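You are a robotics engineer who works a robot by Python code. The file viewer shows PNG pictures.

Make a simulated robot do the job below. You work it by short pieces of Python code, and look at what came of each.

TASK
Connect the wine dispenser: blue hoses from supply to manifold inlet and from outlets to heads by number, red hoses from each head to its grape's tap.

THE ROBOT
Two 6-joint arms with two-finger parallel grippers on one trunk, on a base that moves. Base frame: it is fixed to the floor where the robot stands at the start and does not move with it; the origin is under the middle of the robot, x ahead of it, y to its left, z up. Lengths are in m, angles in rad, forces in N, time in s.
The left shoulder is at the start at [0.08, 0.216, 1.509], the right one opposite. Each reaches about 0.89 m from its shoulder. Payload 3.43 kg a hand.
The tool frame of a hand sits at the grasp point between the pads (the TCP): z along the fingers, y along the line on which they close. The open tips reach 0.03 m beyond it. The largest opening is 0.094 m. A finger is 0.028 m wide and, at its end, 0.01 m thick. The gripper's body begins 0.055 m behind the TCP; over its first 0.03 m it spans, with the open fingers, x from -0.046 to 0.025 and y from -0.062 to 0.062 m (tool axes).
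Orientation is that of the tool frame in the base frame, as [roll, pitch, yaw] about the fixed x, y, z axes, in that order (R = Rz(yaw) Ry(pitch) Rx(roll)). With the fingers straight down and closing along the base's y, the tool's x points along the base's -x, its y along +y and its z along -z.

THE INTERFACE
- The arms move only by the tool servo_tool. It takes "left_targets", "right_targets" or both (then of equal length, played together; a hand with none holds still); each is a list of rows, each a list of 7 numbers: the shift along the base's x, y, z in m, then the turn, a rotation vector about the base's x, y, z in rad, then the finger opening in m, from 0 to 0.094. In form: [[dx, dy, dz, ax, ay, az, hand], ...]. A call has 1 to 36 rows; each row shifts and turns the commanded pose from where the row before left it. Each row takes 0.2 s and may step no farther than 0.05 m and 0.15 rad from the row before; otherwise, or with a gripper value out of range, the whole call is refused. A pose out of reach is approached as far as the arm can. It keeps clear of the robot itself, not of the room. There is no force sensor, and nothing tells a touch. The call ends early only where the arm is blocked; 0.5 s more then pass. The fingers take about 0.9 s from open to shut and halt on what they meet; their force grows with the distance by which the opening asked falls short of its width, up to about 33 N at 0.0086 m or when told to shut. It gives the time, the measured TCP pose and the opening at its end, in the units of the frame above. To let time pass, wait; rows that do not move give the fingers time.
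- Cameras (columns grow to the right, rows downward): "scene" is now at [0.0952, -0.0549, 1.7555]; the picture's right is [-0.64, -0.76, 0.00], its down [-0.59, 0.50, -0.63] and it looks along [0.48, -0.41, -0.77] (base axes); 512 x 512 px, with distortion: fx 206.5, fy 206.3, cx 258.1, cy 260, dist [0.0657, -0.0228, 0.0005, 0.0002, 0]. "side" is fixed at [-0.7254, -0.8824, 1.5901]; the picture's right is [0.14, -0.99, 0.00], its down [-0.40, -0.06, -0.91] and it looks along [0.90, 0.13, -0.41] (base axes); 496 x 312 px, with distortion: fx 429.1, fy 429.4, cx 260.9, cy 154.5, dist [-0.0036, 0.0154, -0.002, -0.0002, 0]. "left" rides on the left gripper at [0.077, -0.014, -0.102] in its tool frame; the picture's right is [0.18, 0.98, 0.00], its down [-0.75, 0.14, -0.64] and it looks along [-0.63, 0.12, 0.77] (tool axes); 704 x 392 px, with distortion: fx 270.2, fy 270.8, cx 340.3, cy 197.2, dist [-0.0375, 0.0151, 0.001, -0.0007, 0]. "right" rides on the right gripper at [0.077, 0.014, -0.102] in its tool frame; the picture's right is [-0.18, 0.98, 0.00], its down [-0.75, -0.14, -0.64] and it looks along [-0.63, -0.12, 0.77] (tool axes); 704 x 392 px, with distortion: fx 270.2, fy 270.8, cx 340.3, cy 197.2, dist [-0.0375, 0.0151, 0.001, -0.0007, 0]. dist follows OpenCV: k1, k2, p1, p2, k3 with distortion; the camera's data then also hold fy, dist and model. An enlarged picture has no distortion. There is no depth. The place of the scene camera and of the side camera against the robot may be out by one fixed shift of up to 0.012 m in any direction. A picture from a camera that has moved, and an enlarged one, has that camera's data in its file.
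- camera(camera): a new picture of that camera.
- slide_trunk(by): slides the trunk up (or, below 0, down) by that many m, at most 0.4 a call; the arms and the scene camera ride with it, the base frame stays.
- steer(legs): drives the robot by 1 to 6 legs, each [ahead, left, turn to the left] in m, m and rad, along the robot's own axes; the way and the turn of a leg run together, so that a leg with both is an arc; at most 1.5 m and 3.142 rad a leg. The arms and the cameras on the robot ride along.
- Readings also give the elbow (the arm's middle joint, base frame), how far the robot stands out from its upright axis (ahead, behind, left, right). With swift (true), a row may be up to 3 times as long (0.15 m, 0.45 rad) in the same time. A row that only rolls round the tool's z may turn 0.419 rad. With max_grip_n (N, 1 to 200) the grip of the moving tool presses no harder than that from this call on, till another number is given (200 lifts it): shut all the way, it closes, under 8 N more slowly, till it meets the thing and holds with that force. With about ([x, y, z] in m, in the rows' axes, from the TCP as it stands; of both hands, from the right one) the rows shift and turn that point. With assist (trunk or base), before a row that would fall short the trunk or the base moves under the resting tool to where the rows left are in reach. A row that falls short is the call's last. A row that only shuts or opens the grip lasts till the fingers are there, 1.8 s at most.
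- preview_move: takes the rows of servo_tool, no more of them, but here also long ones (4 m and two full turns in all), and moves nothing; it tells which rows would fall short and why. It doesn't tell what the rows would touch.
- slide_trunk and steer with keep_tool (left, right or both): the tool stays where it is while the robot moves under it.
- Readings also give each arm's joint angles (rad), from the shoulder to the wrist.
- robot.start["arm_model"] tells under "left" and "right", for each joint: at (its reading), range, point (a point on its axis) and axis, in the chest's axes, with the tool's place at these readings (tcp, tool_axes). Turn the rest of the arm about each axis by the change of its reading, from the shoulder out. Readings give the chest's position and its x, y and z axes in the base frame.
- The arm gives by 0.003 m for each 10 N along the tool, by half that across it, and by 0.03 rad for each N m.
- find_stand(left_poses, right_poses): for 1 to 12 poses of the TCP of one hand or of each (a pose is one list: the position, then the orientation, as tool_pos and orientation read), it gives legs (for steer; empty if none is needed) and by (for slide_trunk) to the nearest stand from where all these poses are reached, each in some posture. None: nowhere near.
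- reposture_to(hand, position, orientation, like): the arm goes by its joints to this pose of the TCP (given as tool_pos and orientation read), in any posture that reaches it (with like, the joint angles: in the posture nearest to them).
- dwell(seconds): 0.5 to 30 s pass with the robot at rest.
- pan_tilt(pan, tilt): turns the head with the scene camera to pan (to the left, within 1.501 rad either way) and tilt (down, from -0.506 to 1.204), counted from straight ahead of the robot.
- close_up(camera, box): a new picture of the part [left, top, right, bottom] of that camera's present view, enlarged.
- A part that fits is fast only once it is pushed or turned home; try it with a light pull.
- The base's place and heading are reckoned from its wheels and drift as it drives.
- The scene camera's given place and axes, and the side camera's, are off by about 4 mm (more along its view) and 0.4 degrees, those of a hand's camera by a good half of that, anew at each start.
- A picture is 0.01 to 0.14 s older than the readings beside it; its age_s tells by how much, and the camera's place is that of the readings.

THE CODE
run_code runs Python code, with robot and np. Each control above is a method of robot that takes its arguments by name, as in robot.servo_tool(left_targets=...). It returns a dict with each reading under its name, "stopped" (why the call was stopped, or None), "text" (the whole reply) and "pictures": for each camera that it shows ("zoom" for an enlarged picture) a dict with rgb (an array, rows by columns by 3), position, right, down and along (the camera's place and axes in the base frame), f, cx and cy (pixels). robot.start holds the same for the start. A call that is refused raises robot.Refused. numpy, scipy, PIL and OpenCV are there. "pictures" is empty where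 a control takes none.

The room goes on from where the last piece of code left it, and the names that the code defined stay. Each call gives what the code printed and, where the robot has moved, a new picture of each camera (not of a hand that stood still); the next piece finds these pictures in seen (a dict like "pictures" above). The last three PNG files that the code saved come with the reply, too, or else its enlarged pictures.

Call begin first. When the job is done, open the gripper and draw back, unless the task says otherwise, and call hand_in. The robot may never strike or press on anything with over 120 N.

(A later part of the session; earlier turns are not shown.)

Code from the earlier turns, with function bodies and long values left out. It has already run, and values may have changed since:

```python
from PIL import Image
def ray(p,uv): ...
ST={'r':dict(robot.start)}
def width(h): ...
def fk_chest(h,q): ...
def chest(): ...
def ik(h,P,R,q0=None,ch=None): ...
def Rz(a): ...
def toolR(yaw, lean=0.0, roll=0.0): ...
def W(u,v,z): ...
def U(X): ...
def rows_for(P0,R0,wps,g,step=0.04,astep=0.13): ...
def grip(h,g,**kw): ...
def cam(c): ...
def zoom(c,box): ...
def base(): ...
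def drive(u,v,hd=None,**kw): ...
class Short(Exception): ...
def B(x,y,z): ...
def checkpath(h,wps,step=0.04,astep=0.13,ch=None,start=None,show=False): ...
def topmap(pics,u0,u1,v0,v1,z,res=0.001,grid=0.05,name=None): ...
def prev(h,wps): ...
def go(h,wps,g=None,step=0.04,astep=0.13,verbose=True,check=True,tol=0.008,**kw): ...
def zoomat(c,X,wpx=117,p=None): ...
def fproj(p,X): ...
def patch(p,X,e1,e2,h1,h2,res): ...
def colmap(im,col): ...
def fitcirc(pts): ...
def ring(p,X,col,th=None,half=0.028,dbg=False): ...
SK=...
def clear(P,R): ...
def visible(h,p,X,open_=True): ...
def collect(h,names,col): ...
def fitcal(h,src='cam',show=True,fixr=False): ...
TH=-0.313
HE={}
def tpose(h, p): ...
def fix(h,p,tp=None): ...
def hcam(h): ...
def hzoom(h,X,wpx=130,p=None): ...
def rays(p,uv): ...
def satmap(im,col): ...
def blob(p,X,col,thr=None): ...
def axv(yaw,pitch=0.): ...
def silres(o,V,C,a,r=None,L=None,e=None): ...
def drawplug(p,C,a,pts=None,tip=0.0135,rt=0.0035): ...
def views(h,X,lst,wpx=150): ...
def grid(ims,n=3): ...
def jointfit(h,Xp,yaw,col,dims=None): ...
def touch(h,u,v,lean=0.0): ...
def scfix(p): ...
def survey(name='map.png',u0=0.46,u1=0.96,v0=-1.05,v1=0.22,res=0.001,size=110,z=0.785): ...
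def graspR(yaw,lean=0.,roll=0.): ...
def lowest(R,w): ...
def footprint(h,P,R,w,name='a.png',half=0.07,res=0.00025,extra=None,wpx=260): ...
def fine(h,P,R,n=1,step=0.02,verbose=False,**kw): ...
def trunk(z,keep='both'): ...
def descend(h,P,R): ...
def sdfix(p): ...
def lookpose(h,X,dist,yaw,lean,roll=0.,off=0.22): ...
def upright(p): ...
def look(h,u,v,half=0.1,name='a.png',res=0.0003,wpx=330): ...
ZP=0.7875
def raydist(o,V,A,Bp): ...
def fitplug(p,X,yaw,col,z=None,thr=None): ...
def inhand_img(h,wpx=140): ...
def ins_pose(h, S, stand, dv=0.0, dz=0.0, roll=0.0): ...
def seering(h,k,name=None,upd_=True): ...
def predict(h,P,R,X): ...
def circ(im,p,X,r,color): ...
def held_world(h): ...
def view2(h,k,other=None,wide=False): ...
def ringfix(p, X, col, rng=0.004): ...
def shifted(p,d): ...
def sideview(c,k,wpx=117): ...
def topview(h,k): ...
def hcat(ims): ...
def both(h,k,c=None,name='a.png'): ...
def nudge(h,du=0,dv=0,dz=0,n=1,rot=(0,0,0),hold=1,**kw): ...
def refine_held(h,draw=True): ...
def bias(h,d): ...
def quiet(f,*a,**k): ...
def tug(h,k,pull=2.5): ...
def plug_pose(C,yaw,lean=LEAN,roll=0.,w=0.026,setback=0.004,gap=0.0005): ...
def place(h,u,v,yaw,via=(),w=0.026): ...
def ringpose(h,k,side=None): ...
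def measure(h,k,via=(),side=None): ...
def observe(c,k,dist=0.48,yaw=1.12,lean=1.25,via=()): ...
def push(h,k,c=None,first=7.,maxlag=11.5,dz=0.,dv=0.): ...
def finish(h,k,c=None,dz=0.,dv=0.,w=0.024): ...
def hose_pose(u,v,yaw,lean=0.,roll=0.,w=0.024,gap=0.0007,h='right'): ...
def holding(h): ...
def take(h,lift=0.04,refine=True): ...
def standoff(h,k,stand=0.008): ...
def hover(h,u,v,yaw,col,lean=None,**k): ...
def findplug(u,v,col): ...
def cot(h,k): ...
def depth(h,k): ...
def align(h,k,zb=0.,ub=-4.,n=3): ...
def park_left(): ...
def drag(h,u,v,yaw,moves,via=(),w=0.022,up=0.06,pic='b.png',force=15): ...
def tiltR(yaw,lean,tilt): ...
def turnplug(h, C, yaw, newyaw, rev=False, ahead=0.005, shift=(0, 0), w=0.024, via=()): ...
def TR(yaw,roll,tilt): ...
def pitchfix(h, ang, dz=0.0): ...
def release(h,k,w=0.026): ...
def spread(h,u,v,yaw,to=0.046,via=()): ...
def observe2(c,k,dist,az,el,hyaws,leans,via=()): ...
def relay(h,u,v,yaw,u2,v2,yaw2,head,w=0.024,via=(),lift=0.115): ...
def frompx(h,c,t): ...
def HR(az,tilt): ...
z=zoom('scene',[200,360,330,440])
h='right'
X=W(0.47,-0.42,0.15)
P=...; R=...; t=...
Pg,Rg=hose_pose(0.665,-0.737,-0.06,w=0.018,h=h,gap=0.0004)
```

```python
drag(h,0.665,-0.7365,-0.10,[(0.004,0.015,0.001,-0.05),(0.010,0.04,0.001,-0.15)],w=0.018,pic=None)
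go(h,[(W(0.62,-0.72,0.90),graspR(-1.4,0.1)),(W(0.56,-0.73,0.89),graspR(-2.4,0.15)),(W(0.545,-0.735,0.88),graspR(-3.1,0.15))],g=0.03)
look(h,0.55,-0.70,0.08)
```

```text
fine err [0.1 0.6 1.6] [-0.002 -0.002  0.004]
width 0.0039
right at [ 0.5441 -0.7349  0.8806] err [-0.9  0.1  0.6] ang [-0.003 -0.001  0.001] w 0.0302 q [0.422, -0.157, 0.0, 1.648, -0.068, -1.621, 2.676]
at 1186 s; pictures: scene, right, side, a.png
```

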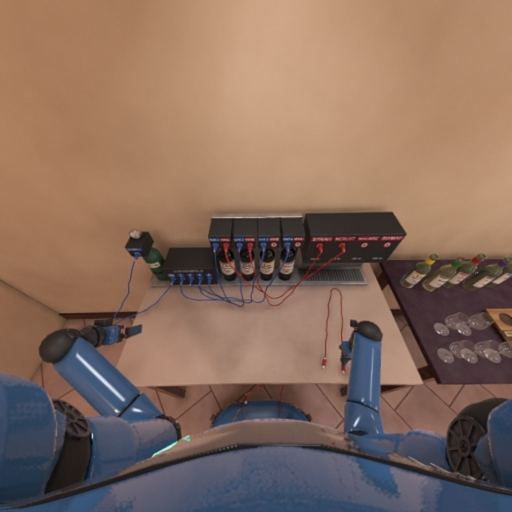

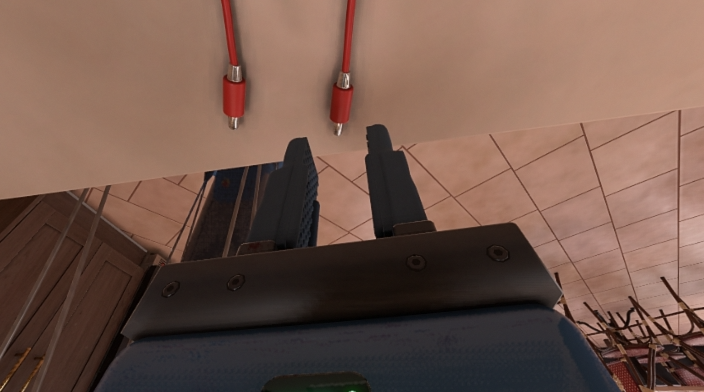

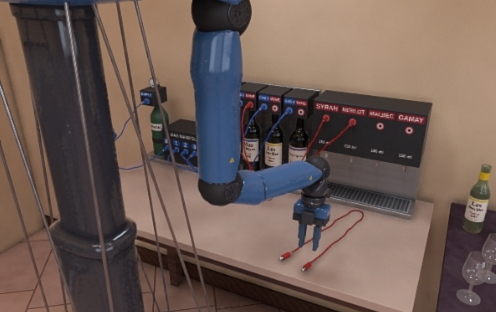

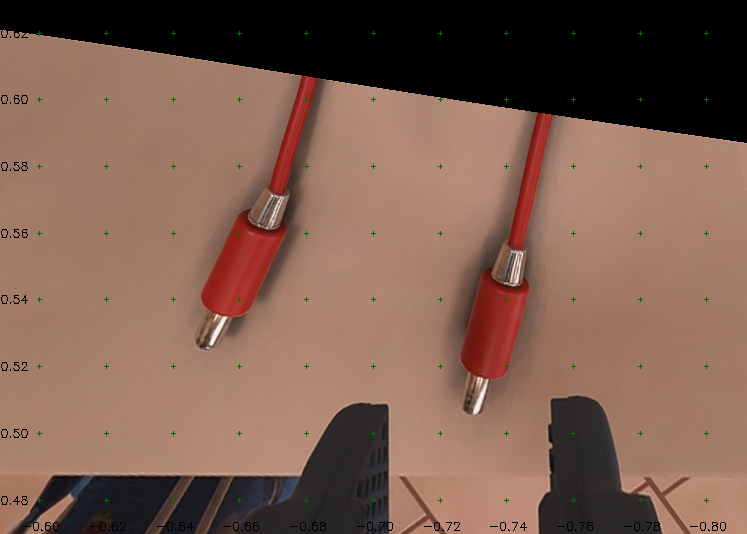

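```python
hover('right',0.534,-0.7362,-3.37,'r')
```

```text
plug [ 0.5355 -0.7372  0.7875] -3.397 med 0.076 reach None c [-0.0055  0.      0.0259]
at 1187 s; pictures: scene, right, side, a.png
```

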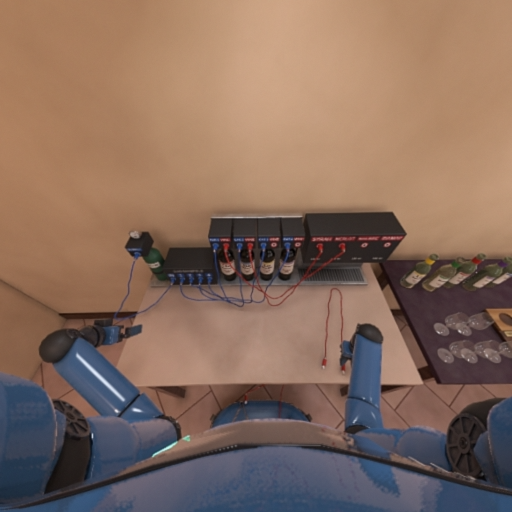

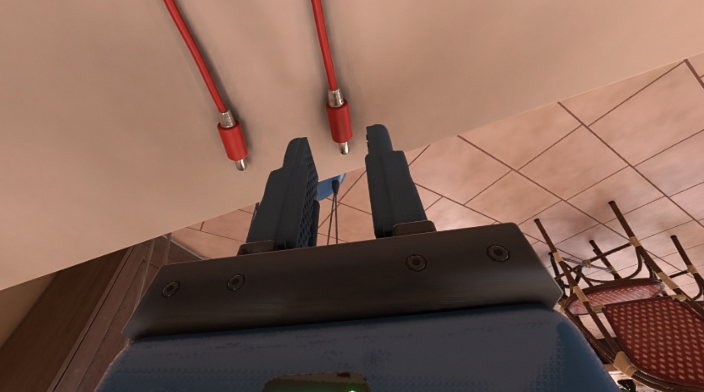

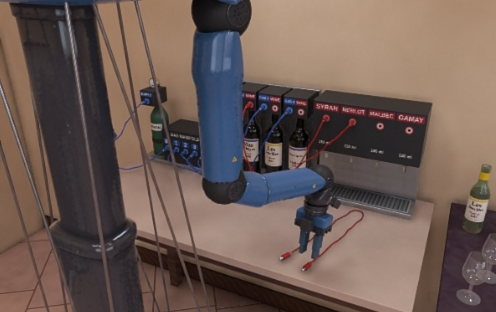

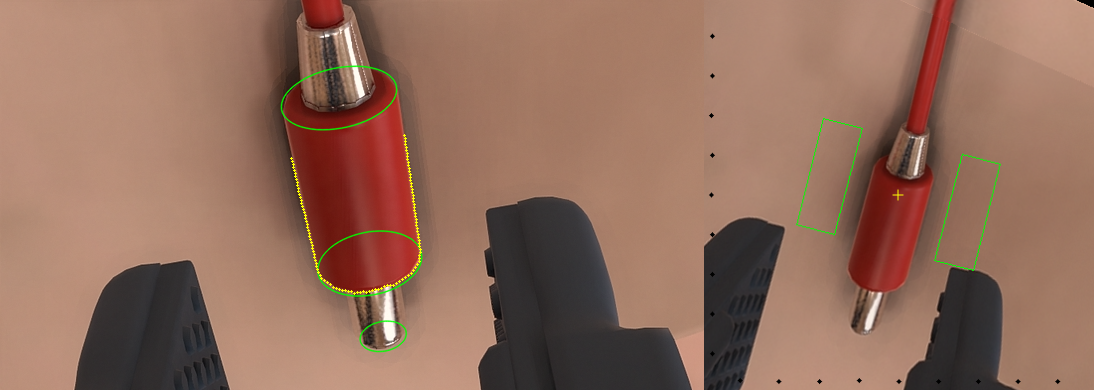

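```python
h='right';take(h)
wp=[(W(0.61,-0.77,0.93),graspR(-2.4,0.15)),(W(0.68,-0.79,1.03),tiltR(-1.3,0.15,0.2)),(W(0.74,-0.79,1.14),tiltR(-0.4,0.15,0.45)),(W(0.77,-0.76,1.29),graspR(0,0.95))]
go(h,wp,step=0.025,astep=0.12);holding(h)
wp=[(W(0.77,-0.66,1.42),graspR(0.6,1.2)),(W(0.76,-0.50,1.44),graspR(0.9,1.25)),(W(0.75,-0.36,1.33),graspR(0.7,1.1)),(W(0.75,-0.33,1.26),graspR(0.5,0.9))]
tail=[(W(0.79,-0.41,1.21),graspR(0.1,0.7)),(W(0.84,-0.453,1.16),graspR(0,0.3)),ins_pose(h,SK['w3'],0.03),ins_pose(h,SK['w3'],-0.022)]
print(prev(h,wp+tail))
```

```text
grasp err [-1.5 -0.8 -0.3]
width 0.0136 c [-0.0043  0.      0.0252] lean 0.155
held shift y,up mm 0.46 1.11 res 0.03
held shift y,up mm -0.16 -0.13 res 0.04
right at [ 0.7705 -0.7603  1.2893] err [ 0.5 -0.3 -0.7] ang [ 0.005 -0.009 -0.003] w 0.0136 q [0.463, 0.239, 0.0, 2.309, 0.377, -1.642, -0.246]
None
at 1199 s; pictures: scene, right, side, b.png
```

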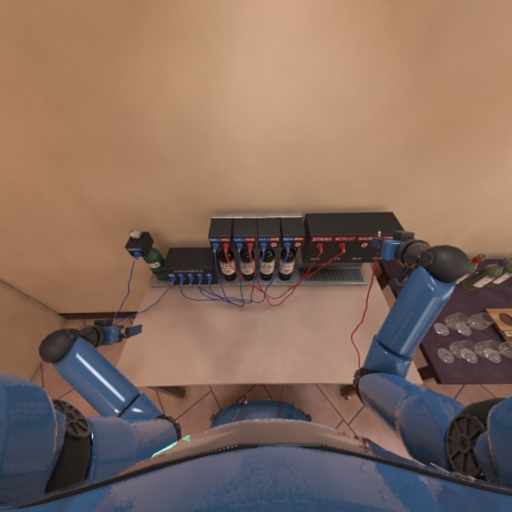

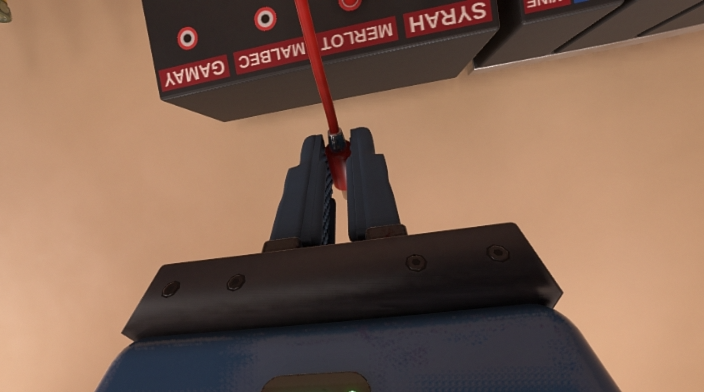

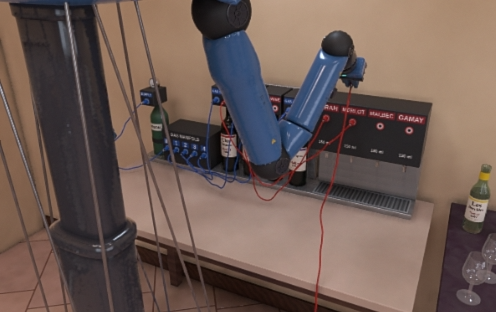

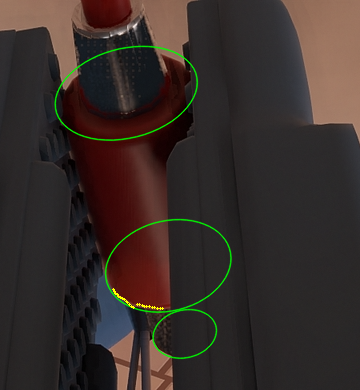

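```python
wp=[(W(0.77,-0.72,1.42),graspR(0.5,1.2)),(W(0.77,-0.62,1.49),graspR(0.8,1.3)),(W(0.76,-0.47,1.47),graspR(0.9,1.25))]
go(h,wp,step=0.012,astep=0.08);holding(h)
z=zoomat('side',W(0.65,-0.6,0.82),150);Image.fromarray(z['rgb']).save('a.png')
```

```text
right at [ 0.7588 -0.4691  1.4712] err [-1.2  0.9  1.2] ang [-0.002 -0.001 -0.003] w 0.0136 q [0.026, 0.599, 0.0, 2.354, 0.885, -1.773, -0.155]
at 1210 s; pictures: scene, right, side, a.png
```

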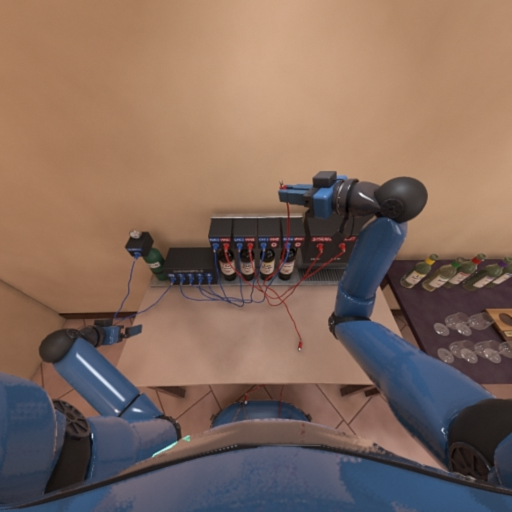

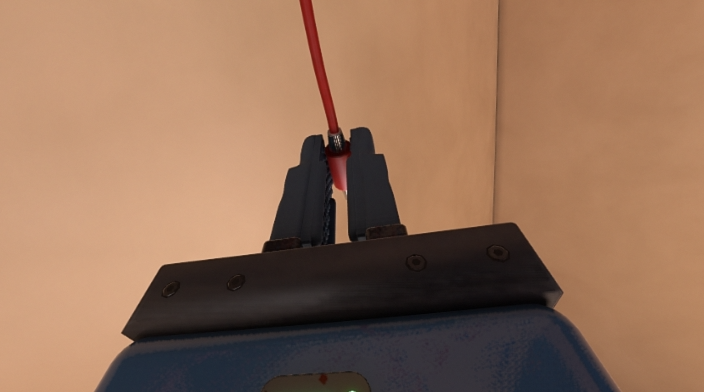

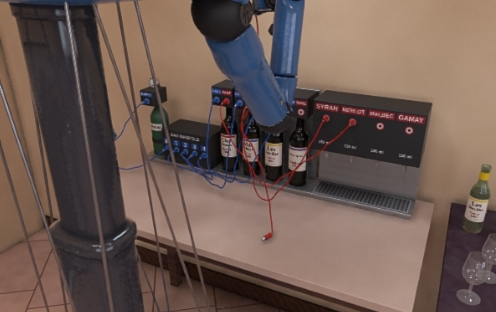

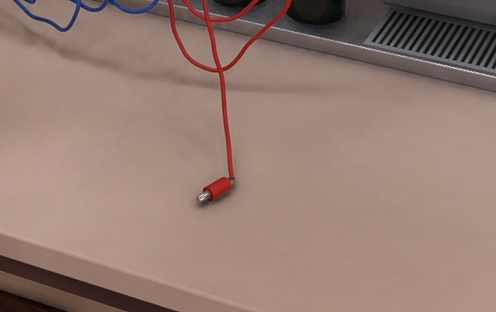

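```python
wp=[(W(0.74,-0.30,1.41),graspR(0.9,1.2)),(W(0.72,-0.24,1.33),graspR(0.8,1.1)),(W(0.72,-0.25,1.24),graspR(0.5,0.9)),(W(0.77,-0.36,1.20),graspR(0.2,0.7)),(W(0.84,-0.453,1.16),graspR(0,0.3))]
go(h,wp,step=0.02,astep=0.08);holding(h)
SK['w3']=W(0.9296,-0.4530,1.1142);SK['w4']=W(0.9296,-0.5526,1.1141)
standoff(h,'w3')
observe2('left','w3',0.47,-1.12,0.28,[-1.0,-0.8,-0.6],[1.1,1.25],via=[(W(0.68,0.03,1.2),graspR(-0.3,0.9))])
both(h,'w3','left')
```

```text
right at [ 0.841  -0.454   1.1604] err [ 1.  -1.   0.4] ang [0.004 0.002 0.004] w 0.0136 q [-0.323, 0.524, 0.0, 1.627, -0.093, -1.864, 0.278]
fine err [ 0.3 -0.1  0.8] [0.001 0.001 0.003]
observer [ 0.7929 -0.1447  1.267 ] -1.0 1.1 [0.062 0.436]
right ring shift [-0.  -1.5 -0.3] score 26.8 tip-ring mm [-8.7  1.2  1.2]
left ring shift [-0.  -0.1 -2.4] score 58.1
at 1226 s; pictures: scene, right, left, side, a.png
```

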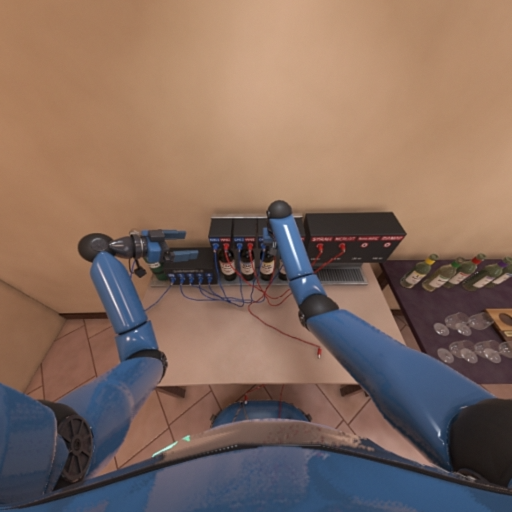

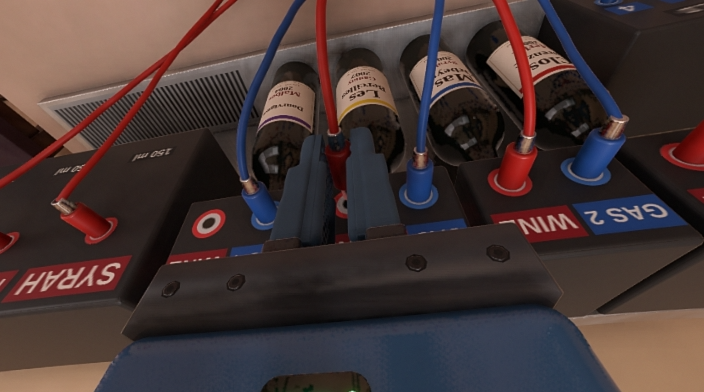

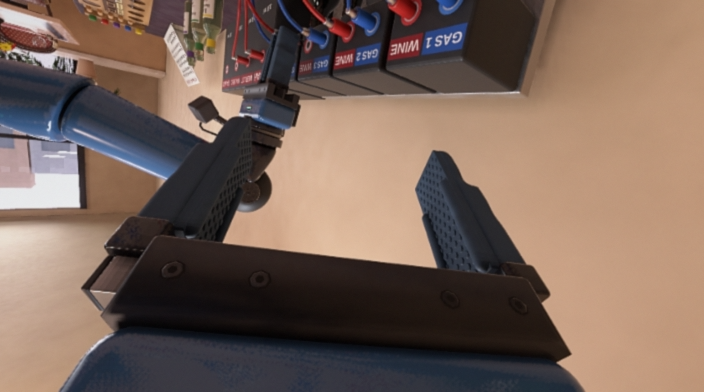

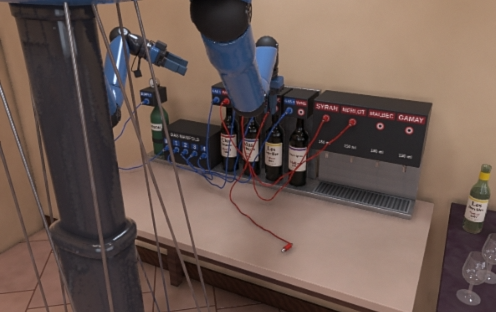

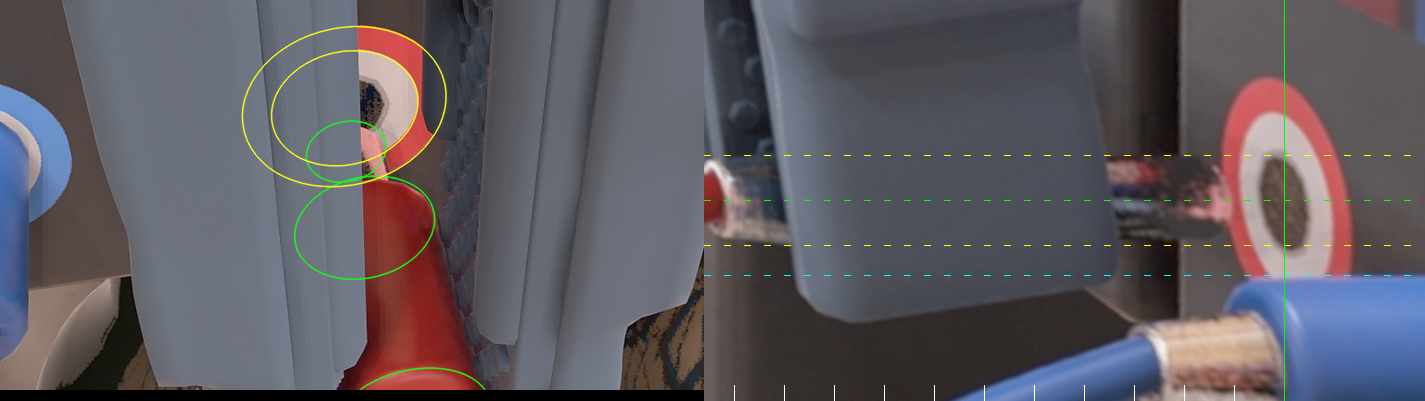

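```python
align(h,'w3',zb=0.8,ub=-5)
both(h,'w3','left')
```

```text
align (-8.7 1.2 1.2) (-4.6 0.6 0.6) (-4.3 -0.4 0.1) (-4.0 -0.2 0.5)
right ring shift [-0.  -1.5  0.9] score 25.1 tip-ring mm [-2.9 -0.2 -0.4]
left ring shift [ 0.   0.5 -2.1] score 48.6
at 1228 s; pictures: scene, right, side, a.png
```

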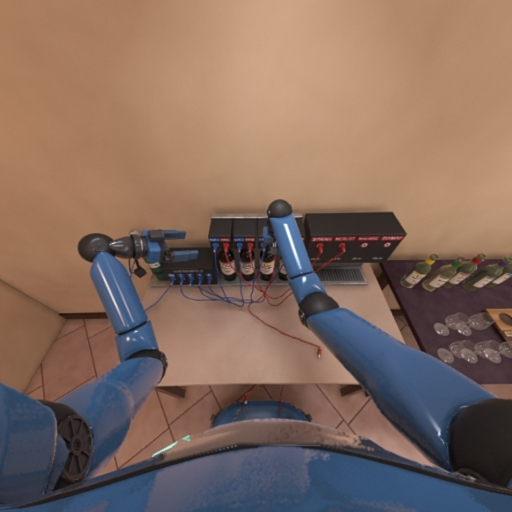

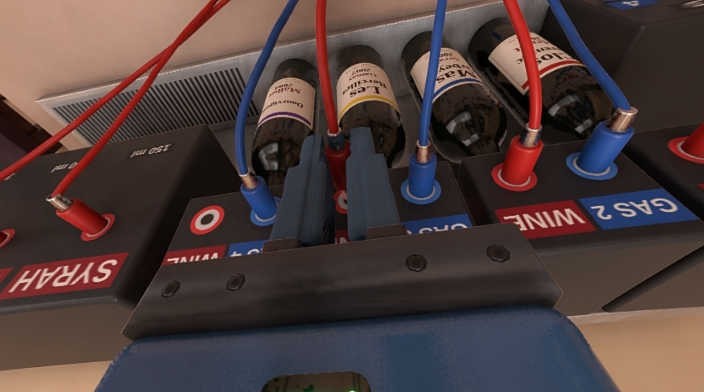

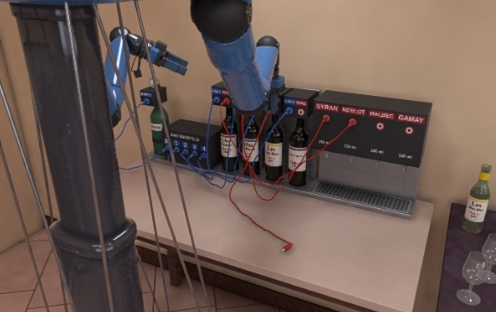

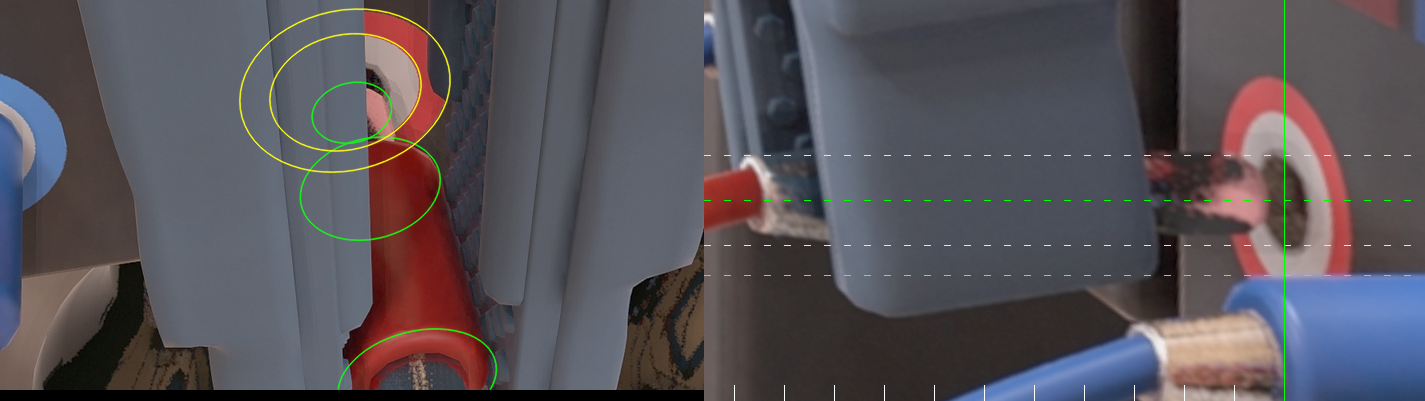

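```python
finish('right','w3','left',dz=-0.6)
Image.open('a.png').save('b.png')
go('right',[(W(0.76,-0.52,1.17),graspR(0,0.6)),(W(0.67,-0.62,1.0),graspR(-0.8,0.2)),(W(0.61,-0.66,0.90),graspR(-2.2,0.15))])
look('right',0.59,-0.65,0.07)
```

```text
7:1.8(lag 1.5) 12:5.3(lag 2.6) 16:7.4(lag 4.5) 19:8.1(lag 6.7) 22:12.5(lag 4.7) 24:12.8(lag 6.6) off [13.5 -0.2 -0.6] w 0.0136
tug: depth home 12.8 pulled 12.9 neutral 13.0
right at [ 0.6103 -0.6573  0.8984] err [ 0.3  2.7 -1.6] ang [-0.002  0.002 -0.009] w 0.0243 q [0.061, -0.086, 0.0, 1.641, -0.129, -1.637, 2.14]
at 1243 s; pictures: scene, right, side, b.png, a.png
```

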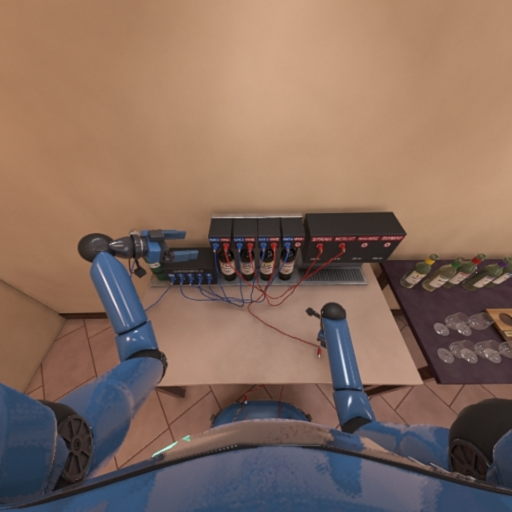

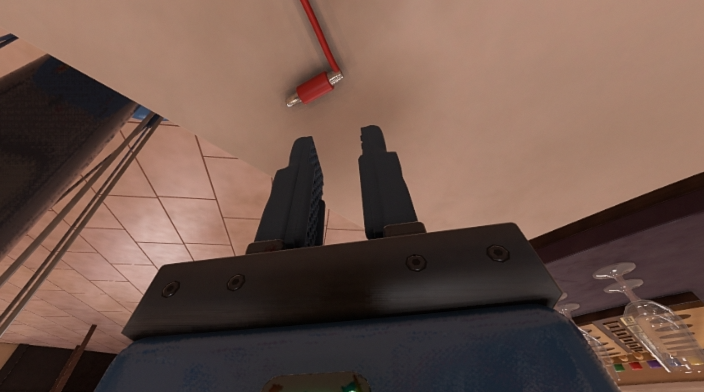

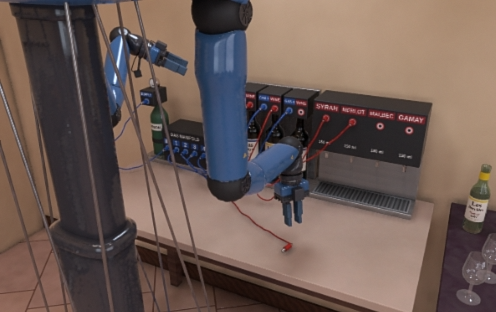

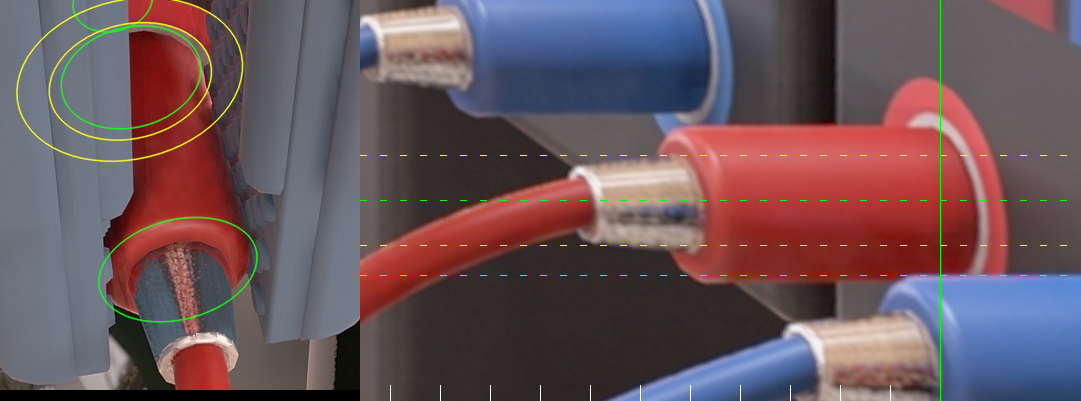

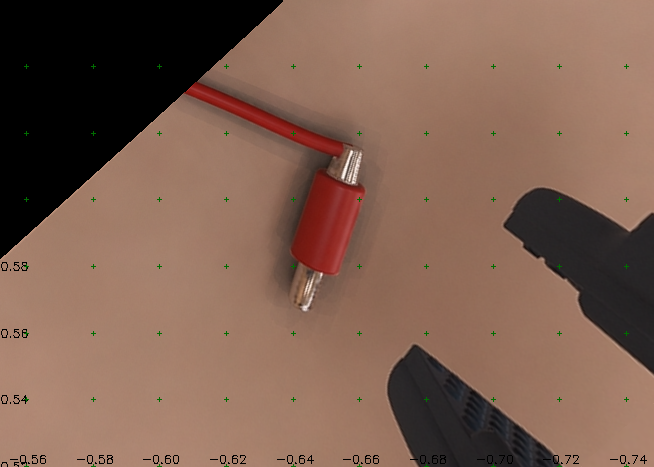

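```python
h='right'
via=[(W(0.62,-0.66,0.90),graspR(-0.6,0.1)),(W(0.62,-0.66,0.90),graspR(1.0,0.1)),(W(0.61,-0.655,0.89),graspR(2.2,0.15))]
P,R=plug_pose(W(0.594,-0.6505,ZP),TH+2.85,0.15,0,0.026)
t=prev(h,via+[(P+[0,0,0.045],R),(P,R)]);print(t)
if t is None: hover(h,0.594,-0.6505,2.85,'r',via=via,setback=0.002);print(ST['r']['right_joint angles'])
```

```text
None
plug [ 0.5932 -0.6503  0.7875] 2.83 med 0.084 reach None c [-0.0035 -0.      0.0256]
[0.154, -0.045, 0.0, 1.468, 0.019, -1.569, -3.012]
at 1252 s; pictures: scene, right, side, a.png
```

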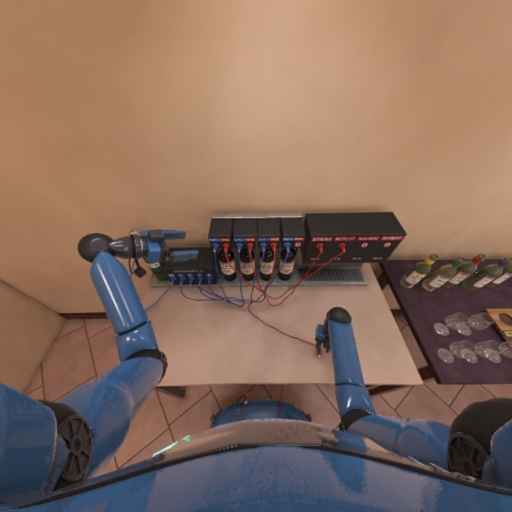

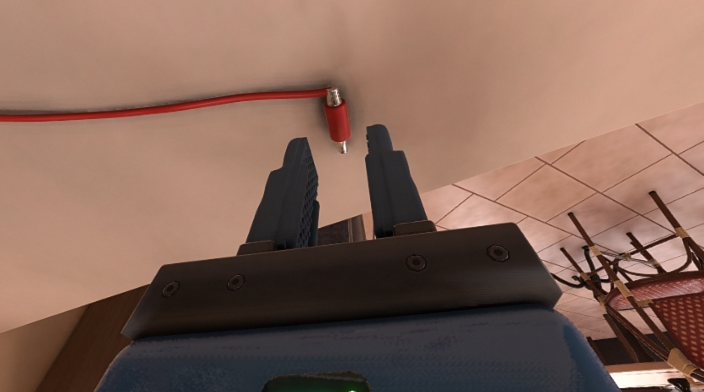

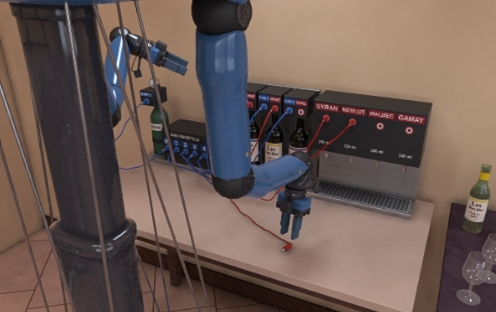

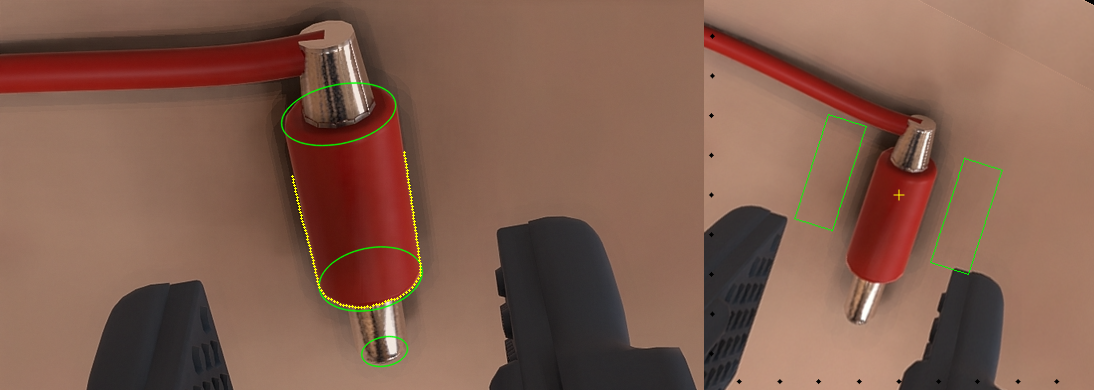

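```python
h='right';take(h)
k='Gamay';v=U(SK[k])[1]
wp=[(W(0.64,-0.64,0.95),graspR(2.7,0.15)),(W(0.70,-0.62,1.03),tiltR(2.0,0.15,0.1)),(W(0.72,-0.64,1.07),tiltR(0.9,0.15,0.2)),(W(0.74,-0.74,1.10),tiltR(0,0.15,0.25)),(W(0.79,-0.88,1.16),graspR(0,0.5)),(W(0.84,v,1.14),graspR(0,0.3))]
t=prev(h,wp+[ins_pose(h,SK[k],0.03),ins_pose(h,SK[k],-0.022)]);print(t)
assert t is None
go(h,wp,step=0.025,astep=0.12)
standoff(h,k)
observe('left',k,dist=0.55,yaw=-1.12,lean=1.15,via=[(W(0.75,-0.3,1.26),graspR(-1.0,1.1))])
both(h,k,'left')
```

```text
grasp err [ 0.3 -0.7 -0.8]
width 0.0138 c [-0.004   0.      0.0248] lean 0.151
held shift y,up mm 0.43 -0.82 res 0.03
held shift y,up mm -0.27 -0.09 res 0.02
None
right at [ 0.8398 -0.9168  1.1407] err [-0.2  4.6  0.7] ang [-0.001 -0.002  0.005] w 0.0137 q [0.574, 0.67, 0.0, 1.295, 0.166, -1.707, -0.538]
fine err [ 1.2  0.4 -0.6] [-0.     0.005 -0.003]
observer [ 0.7436 -0.5423  1.2435] [0.111 0.407]
right ring shift [ 0.  -1.2  1.4] score 26.6 tip-ring mm [-6.6  1.3 -2.5]
left ring shift [0.  1.8 0.3] score 60.4
at 1274 s; pictures: scene, right, left, side, b.png, a.png
```

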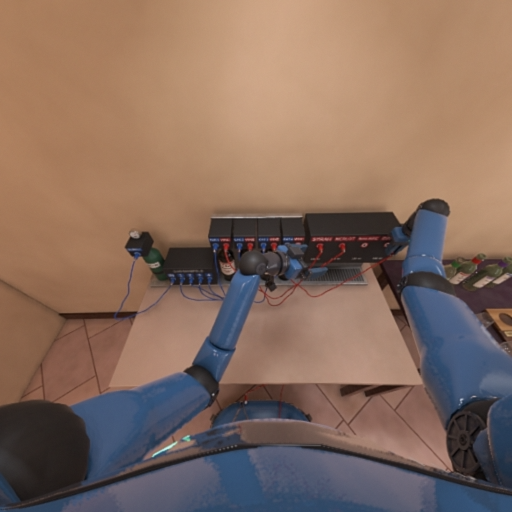

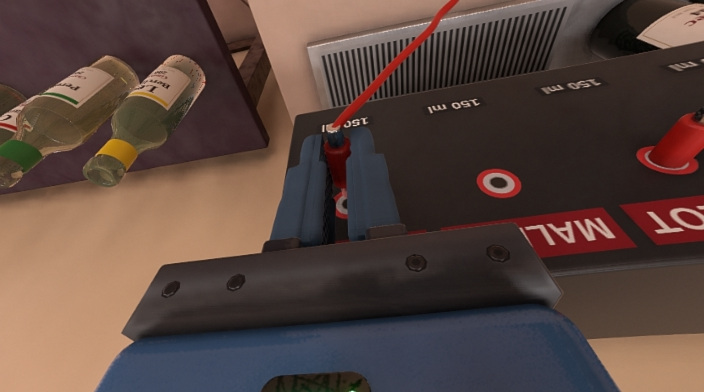

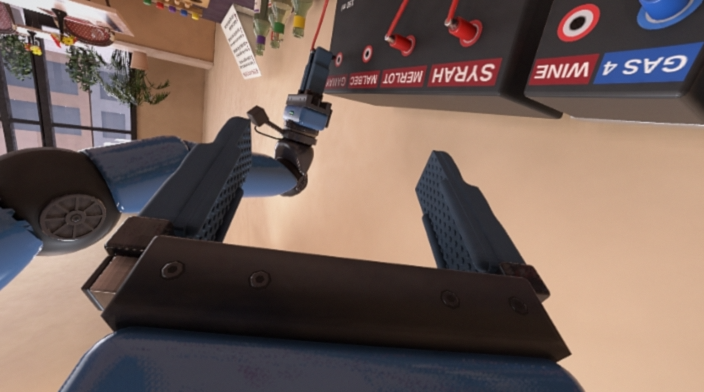

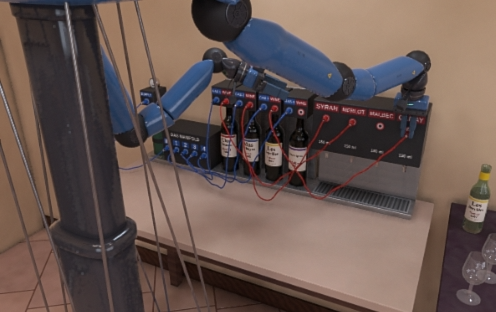

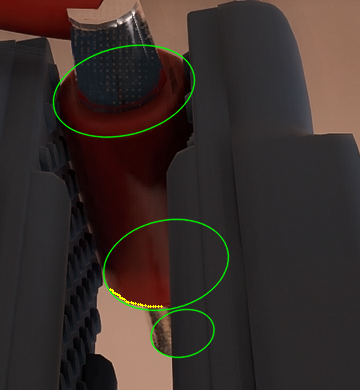

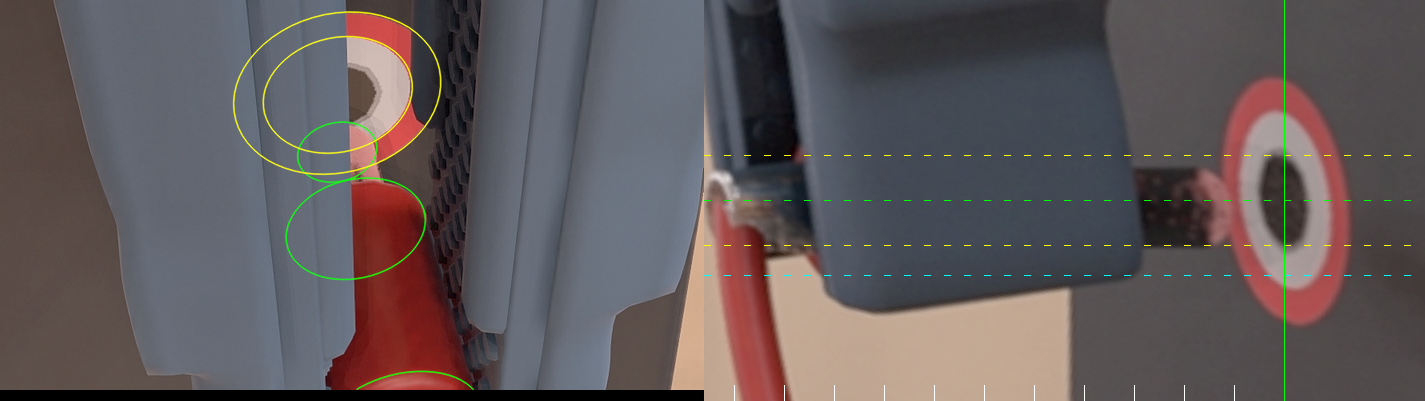

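```python
align(h,k,zb=-1.8)
both(h,k,'left')
```

```text
align (-6.6 1.3 -2.5) (-4.0 -0.4 -1.3)
right ring shift [-0.  -1.5  0.7] score 24.8 tip-ring mm [-4.  -0.4 -1.3]
left ring shift [0.  2.1 0.4] score 54.9
at 1274 s; pictures: scene, side, a.png
```

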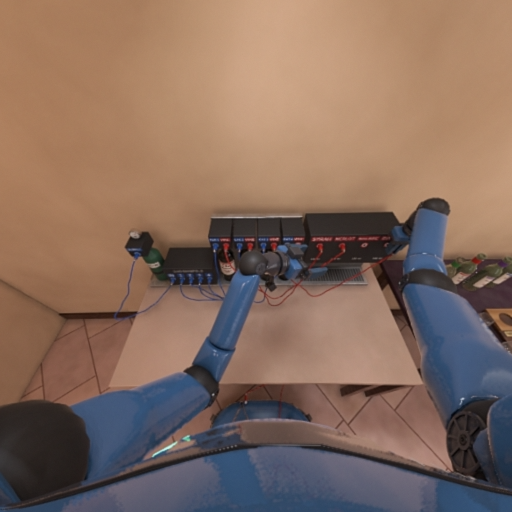

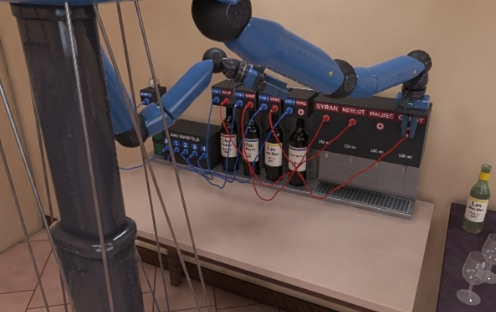

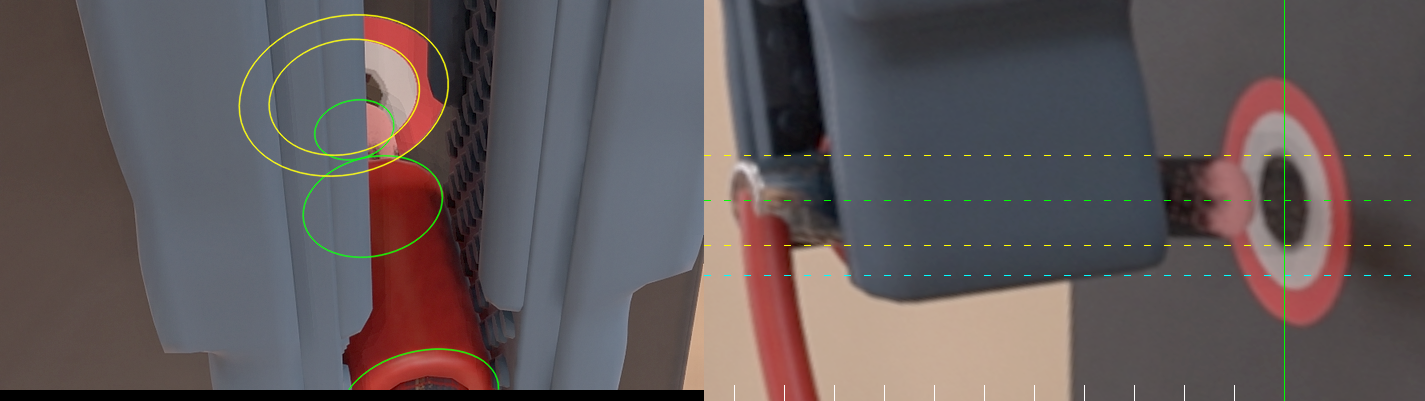

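```python
finish('right','Gamay','left',dz=-0.1,dv=0.2)
```

```text
7:0.1(lag 1.9) 12:3.4(lag 3.2) 16:6.8(lag 3.9) 19:7.9(lag 6.2) 22:8.9(lag 8.8) 24:12.8(lag 6.1) 26:12.8(lag 8.0) off [15.1 -0.1 -2. ] w 0.0137
tug: depth home 12.7 pulled 12.9 neutral 12.9
at 1285 s; pictures: scene, right, side, a.png
```

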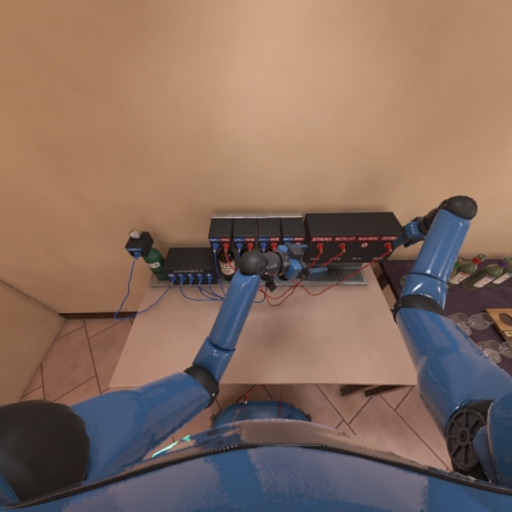

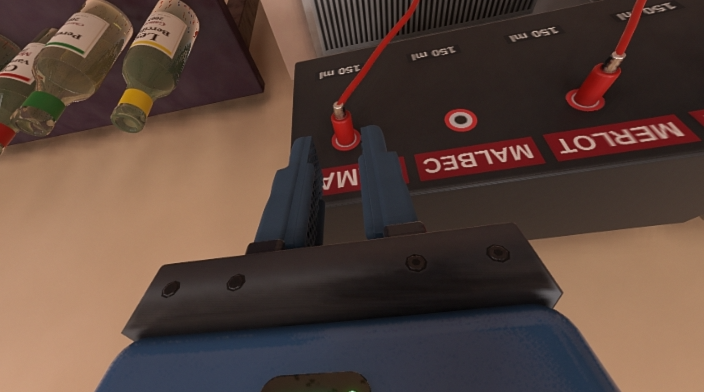

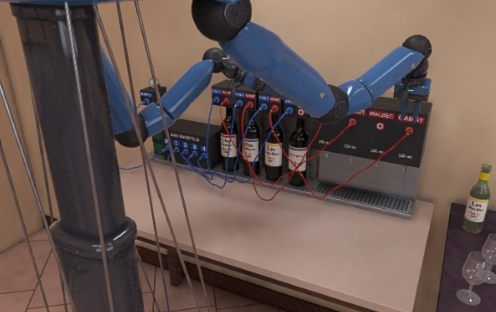

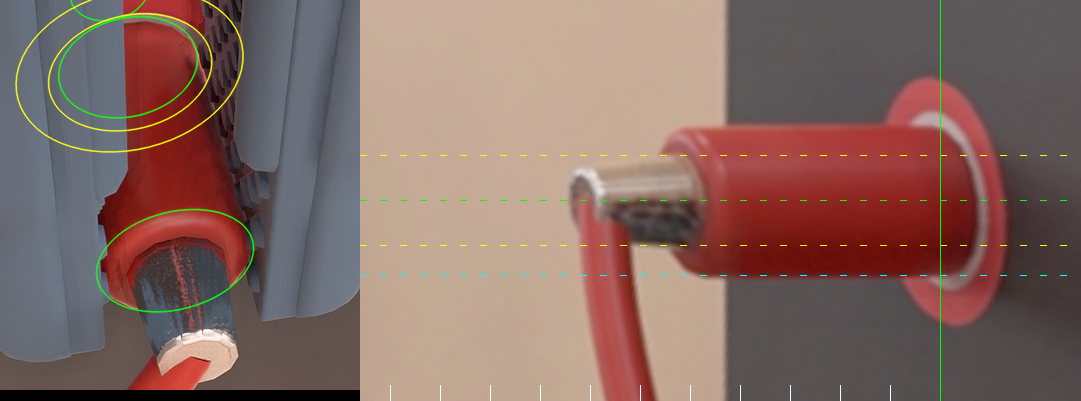

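```python
go('left',[(W(0.70,-0.25,1.24),graspR(-0.7,1.0)),(W(0.60,0.08,1.05),graspR(0,0.5))])
go('right',[(W(0.74,-0.93,1.17),graspR(0,0.6)),(W(0.56,-0.97,1.05),graspR(0,0.5))],g=0.094)
go('right',[(W(0.50,-0.97,1.0),graspR(-1.5,0.4)),(W(0.42,-0.97,1.0),graspR(-2.9,0.55))])
go('left',[(W(0.52,0.14,1.0),graspR(1.5,0.4)),(W(0.42,0.16,1.0),graspR(2.9,0.55))])
Image.fromarray(np.vstack([cam('left')['rgb'][::-1,::-1],cam('right')['rgb'][::-1,::-1]])).save('a.png')
```

```text
left at [0.598  0.0811 1.0516] err [-2.   1.1  1.6] ang [ 0.002  0.    -0.001] w 0.0933 q [0.944, -0.056, 0.0, 2.016, 0.398, -1.642, -0.852]
right at [ 0.5621 -0.9695  1.0493] err [ 2.1  0.5 -0.7] ang [ 0.001 -0.008 -0.001] w 0.0941 q [1.161, 0.112, 0.0, 1.813, 0.466, -1.693, -1.047]
right at [ 0.4178 -0.9701  1.    ] err [-2.2 -0.1  0. ] ang [ 0.003 -0.     0.004] w 0.0941 q [0.997, 0.11, 0.0, 1.646, -0.546, -1.901, 1.754]
left at [0.4207 0.1616 0.9984] err [ 0.7  1.6 -1.6] ang [ 0.002 -0.001 -0.001] w 0.0933 q [0.974, 0.073, 0.0, 1.684, -0.548, -1.915, 1.784]
at 1302 s; pictures: scene, right, left, side, a.png
```

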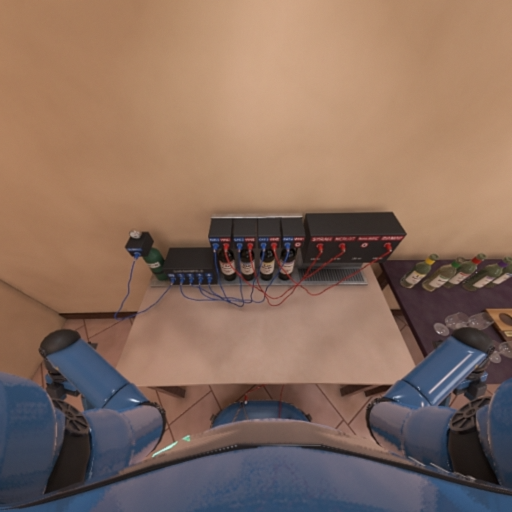

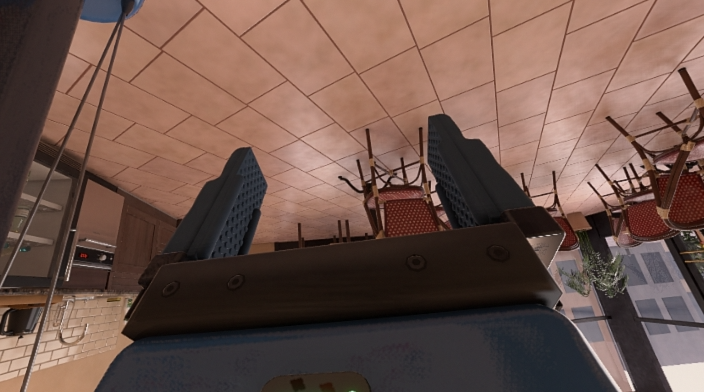

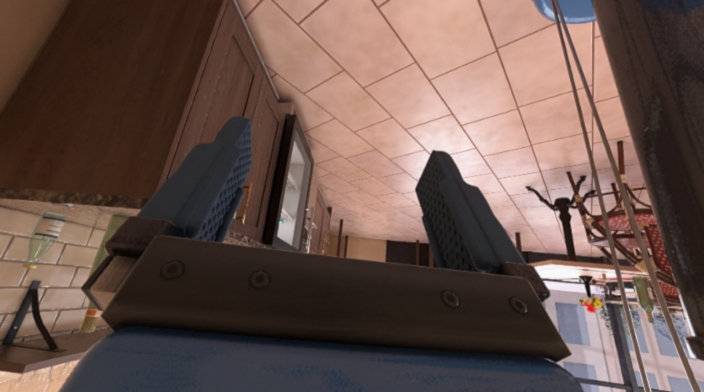

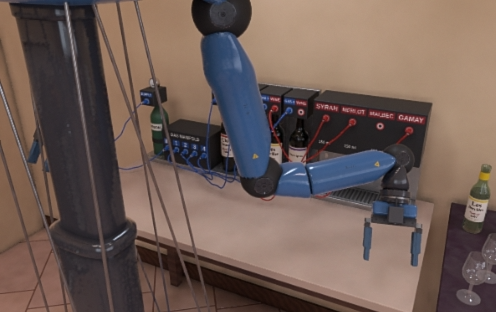

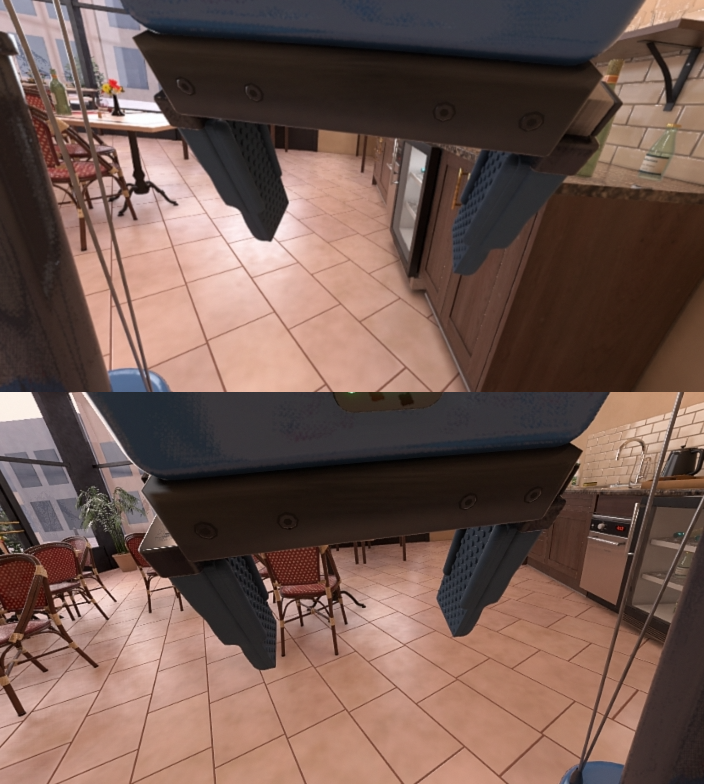

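```python
def floorpt(p,uv,z=0.):
    o,d=ray(p,uv);return U(o+d*(z-o[2])/d[2])
pl=hcam('left');pr=hcam('right')
for uv in[(236,2),(276,95),(292,100),(318,170)]: print('L',uv,floorpt(pl,uv))
for uv in[(152,205),(2,190)]: print('Ltop',uv,floorpt(pl,uv,0.88))
for uv in[(367,129),(421,127),(683,70),(607,117)]: print('R',uv,floorpt(pr,uv))
print(U(np.array([*ST['r']['robot x, y, heading'][:2],0])),ST['r']['stands out'])
```

```text
L (236, 2) [-0.166  0.733  0.   ]
L (276, 95) [-0.7138  0.7386  0.    ]
L (292, 100) [-0.7552  0.652   0.    ]
L (318, 170) [-1.7338  0.6534  0.    ]
Ltop (152, 205) [-0.0946  0.7219  0.88  ]
Ltop (2, 190) [-0.0536  1.1358  0.88  ]
R (367, 129) [-1.0612 -1.3796  0.    ]
R (421, 127) [-1.0565 -1.7748  0.    ]
R (683, 70) [-0.533  -3.2303  0.    ]
R (607, 117) [-0.9872 -3.2538  0.    ]
[ 0.2289 -0.3964  0.    ] [0.359, 0.366, 0.621, 0.637]
at 1302 s; pictures: none, as the robot has not moved
```

```python
go('right',[(W(0.50,-0.97,1.0),graspR(-1.5,0.4)),(W(0.48,-0.95,0.97),graspR(0,0.3)),(W(0.40,-0.88,0.90),graspR(1.35,0.2))])
go('left',[(W(0.52,0.14,1.0),graspR(1.5,0.4)),(W(0.48,0.14,0.97),graspR(0,0.3)),(W(0.40,0.09,0.90),graspR(-1.35,0.2))])
X=W(0.50,-0.42,0.15)
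zl=hzoom('left',X,240);zr=hzoom('right',X,240)
Image.fromarray(np.vstack([zl['rgb'],zr['rgb']])).save('a.png')
```

```text
right at [ 0.3974 -0.8786  0.8994] err [-2.6  1.4 -0.6] ang [-0.003  0.003  0.003] w 0.0941 q [1.309, -0.103, 0.0, 1.651, 0.091, -1.721, -2.655]
left at [0.4006 0.0871 0.9   ] err [ 0.6 -2.9  0. ] ang [ 0.001 -0.006  0.003] w 0.0933 q [1.312, -0.098, 0.0, 1.649, 0.096, -1.723, -2.653]
at 1317 s; pictures: scene, right, left, side, a.png
```

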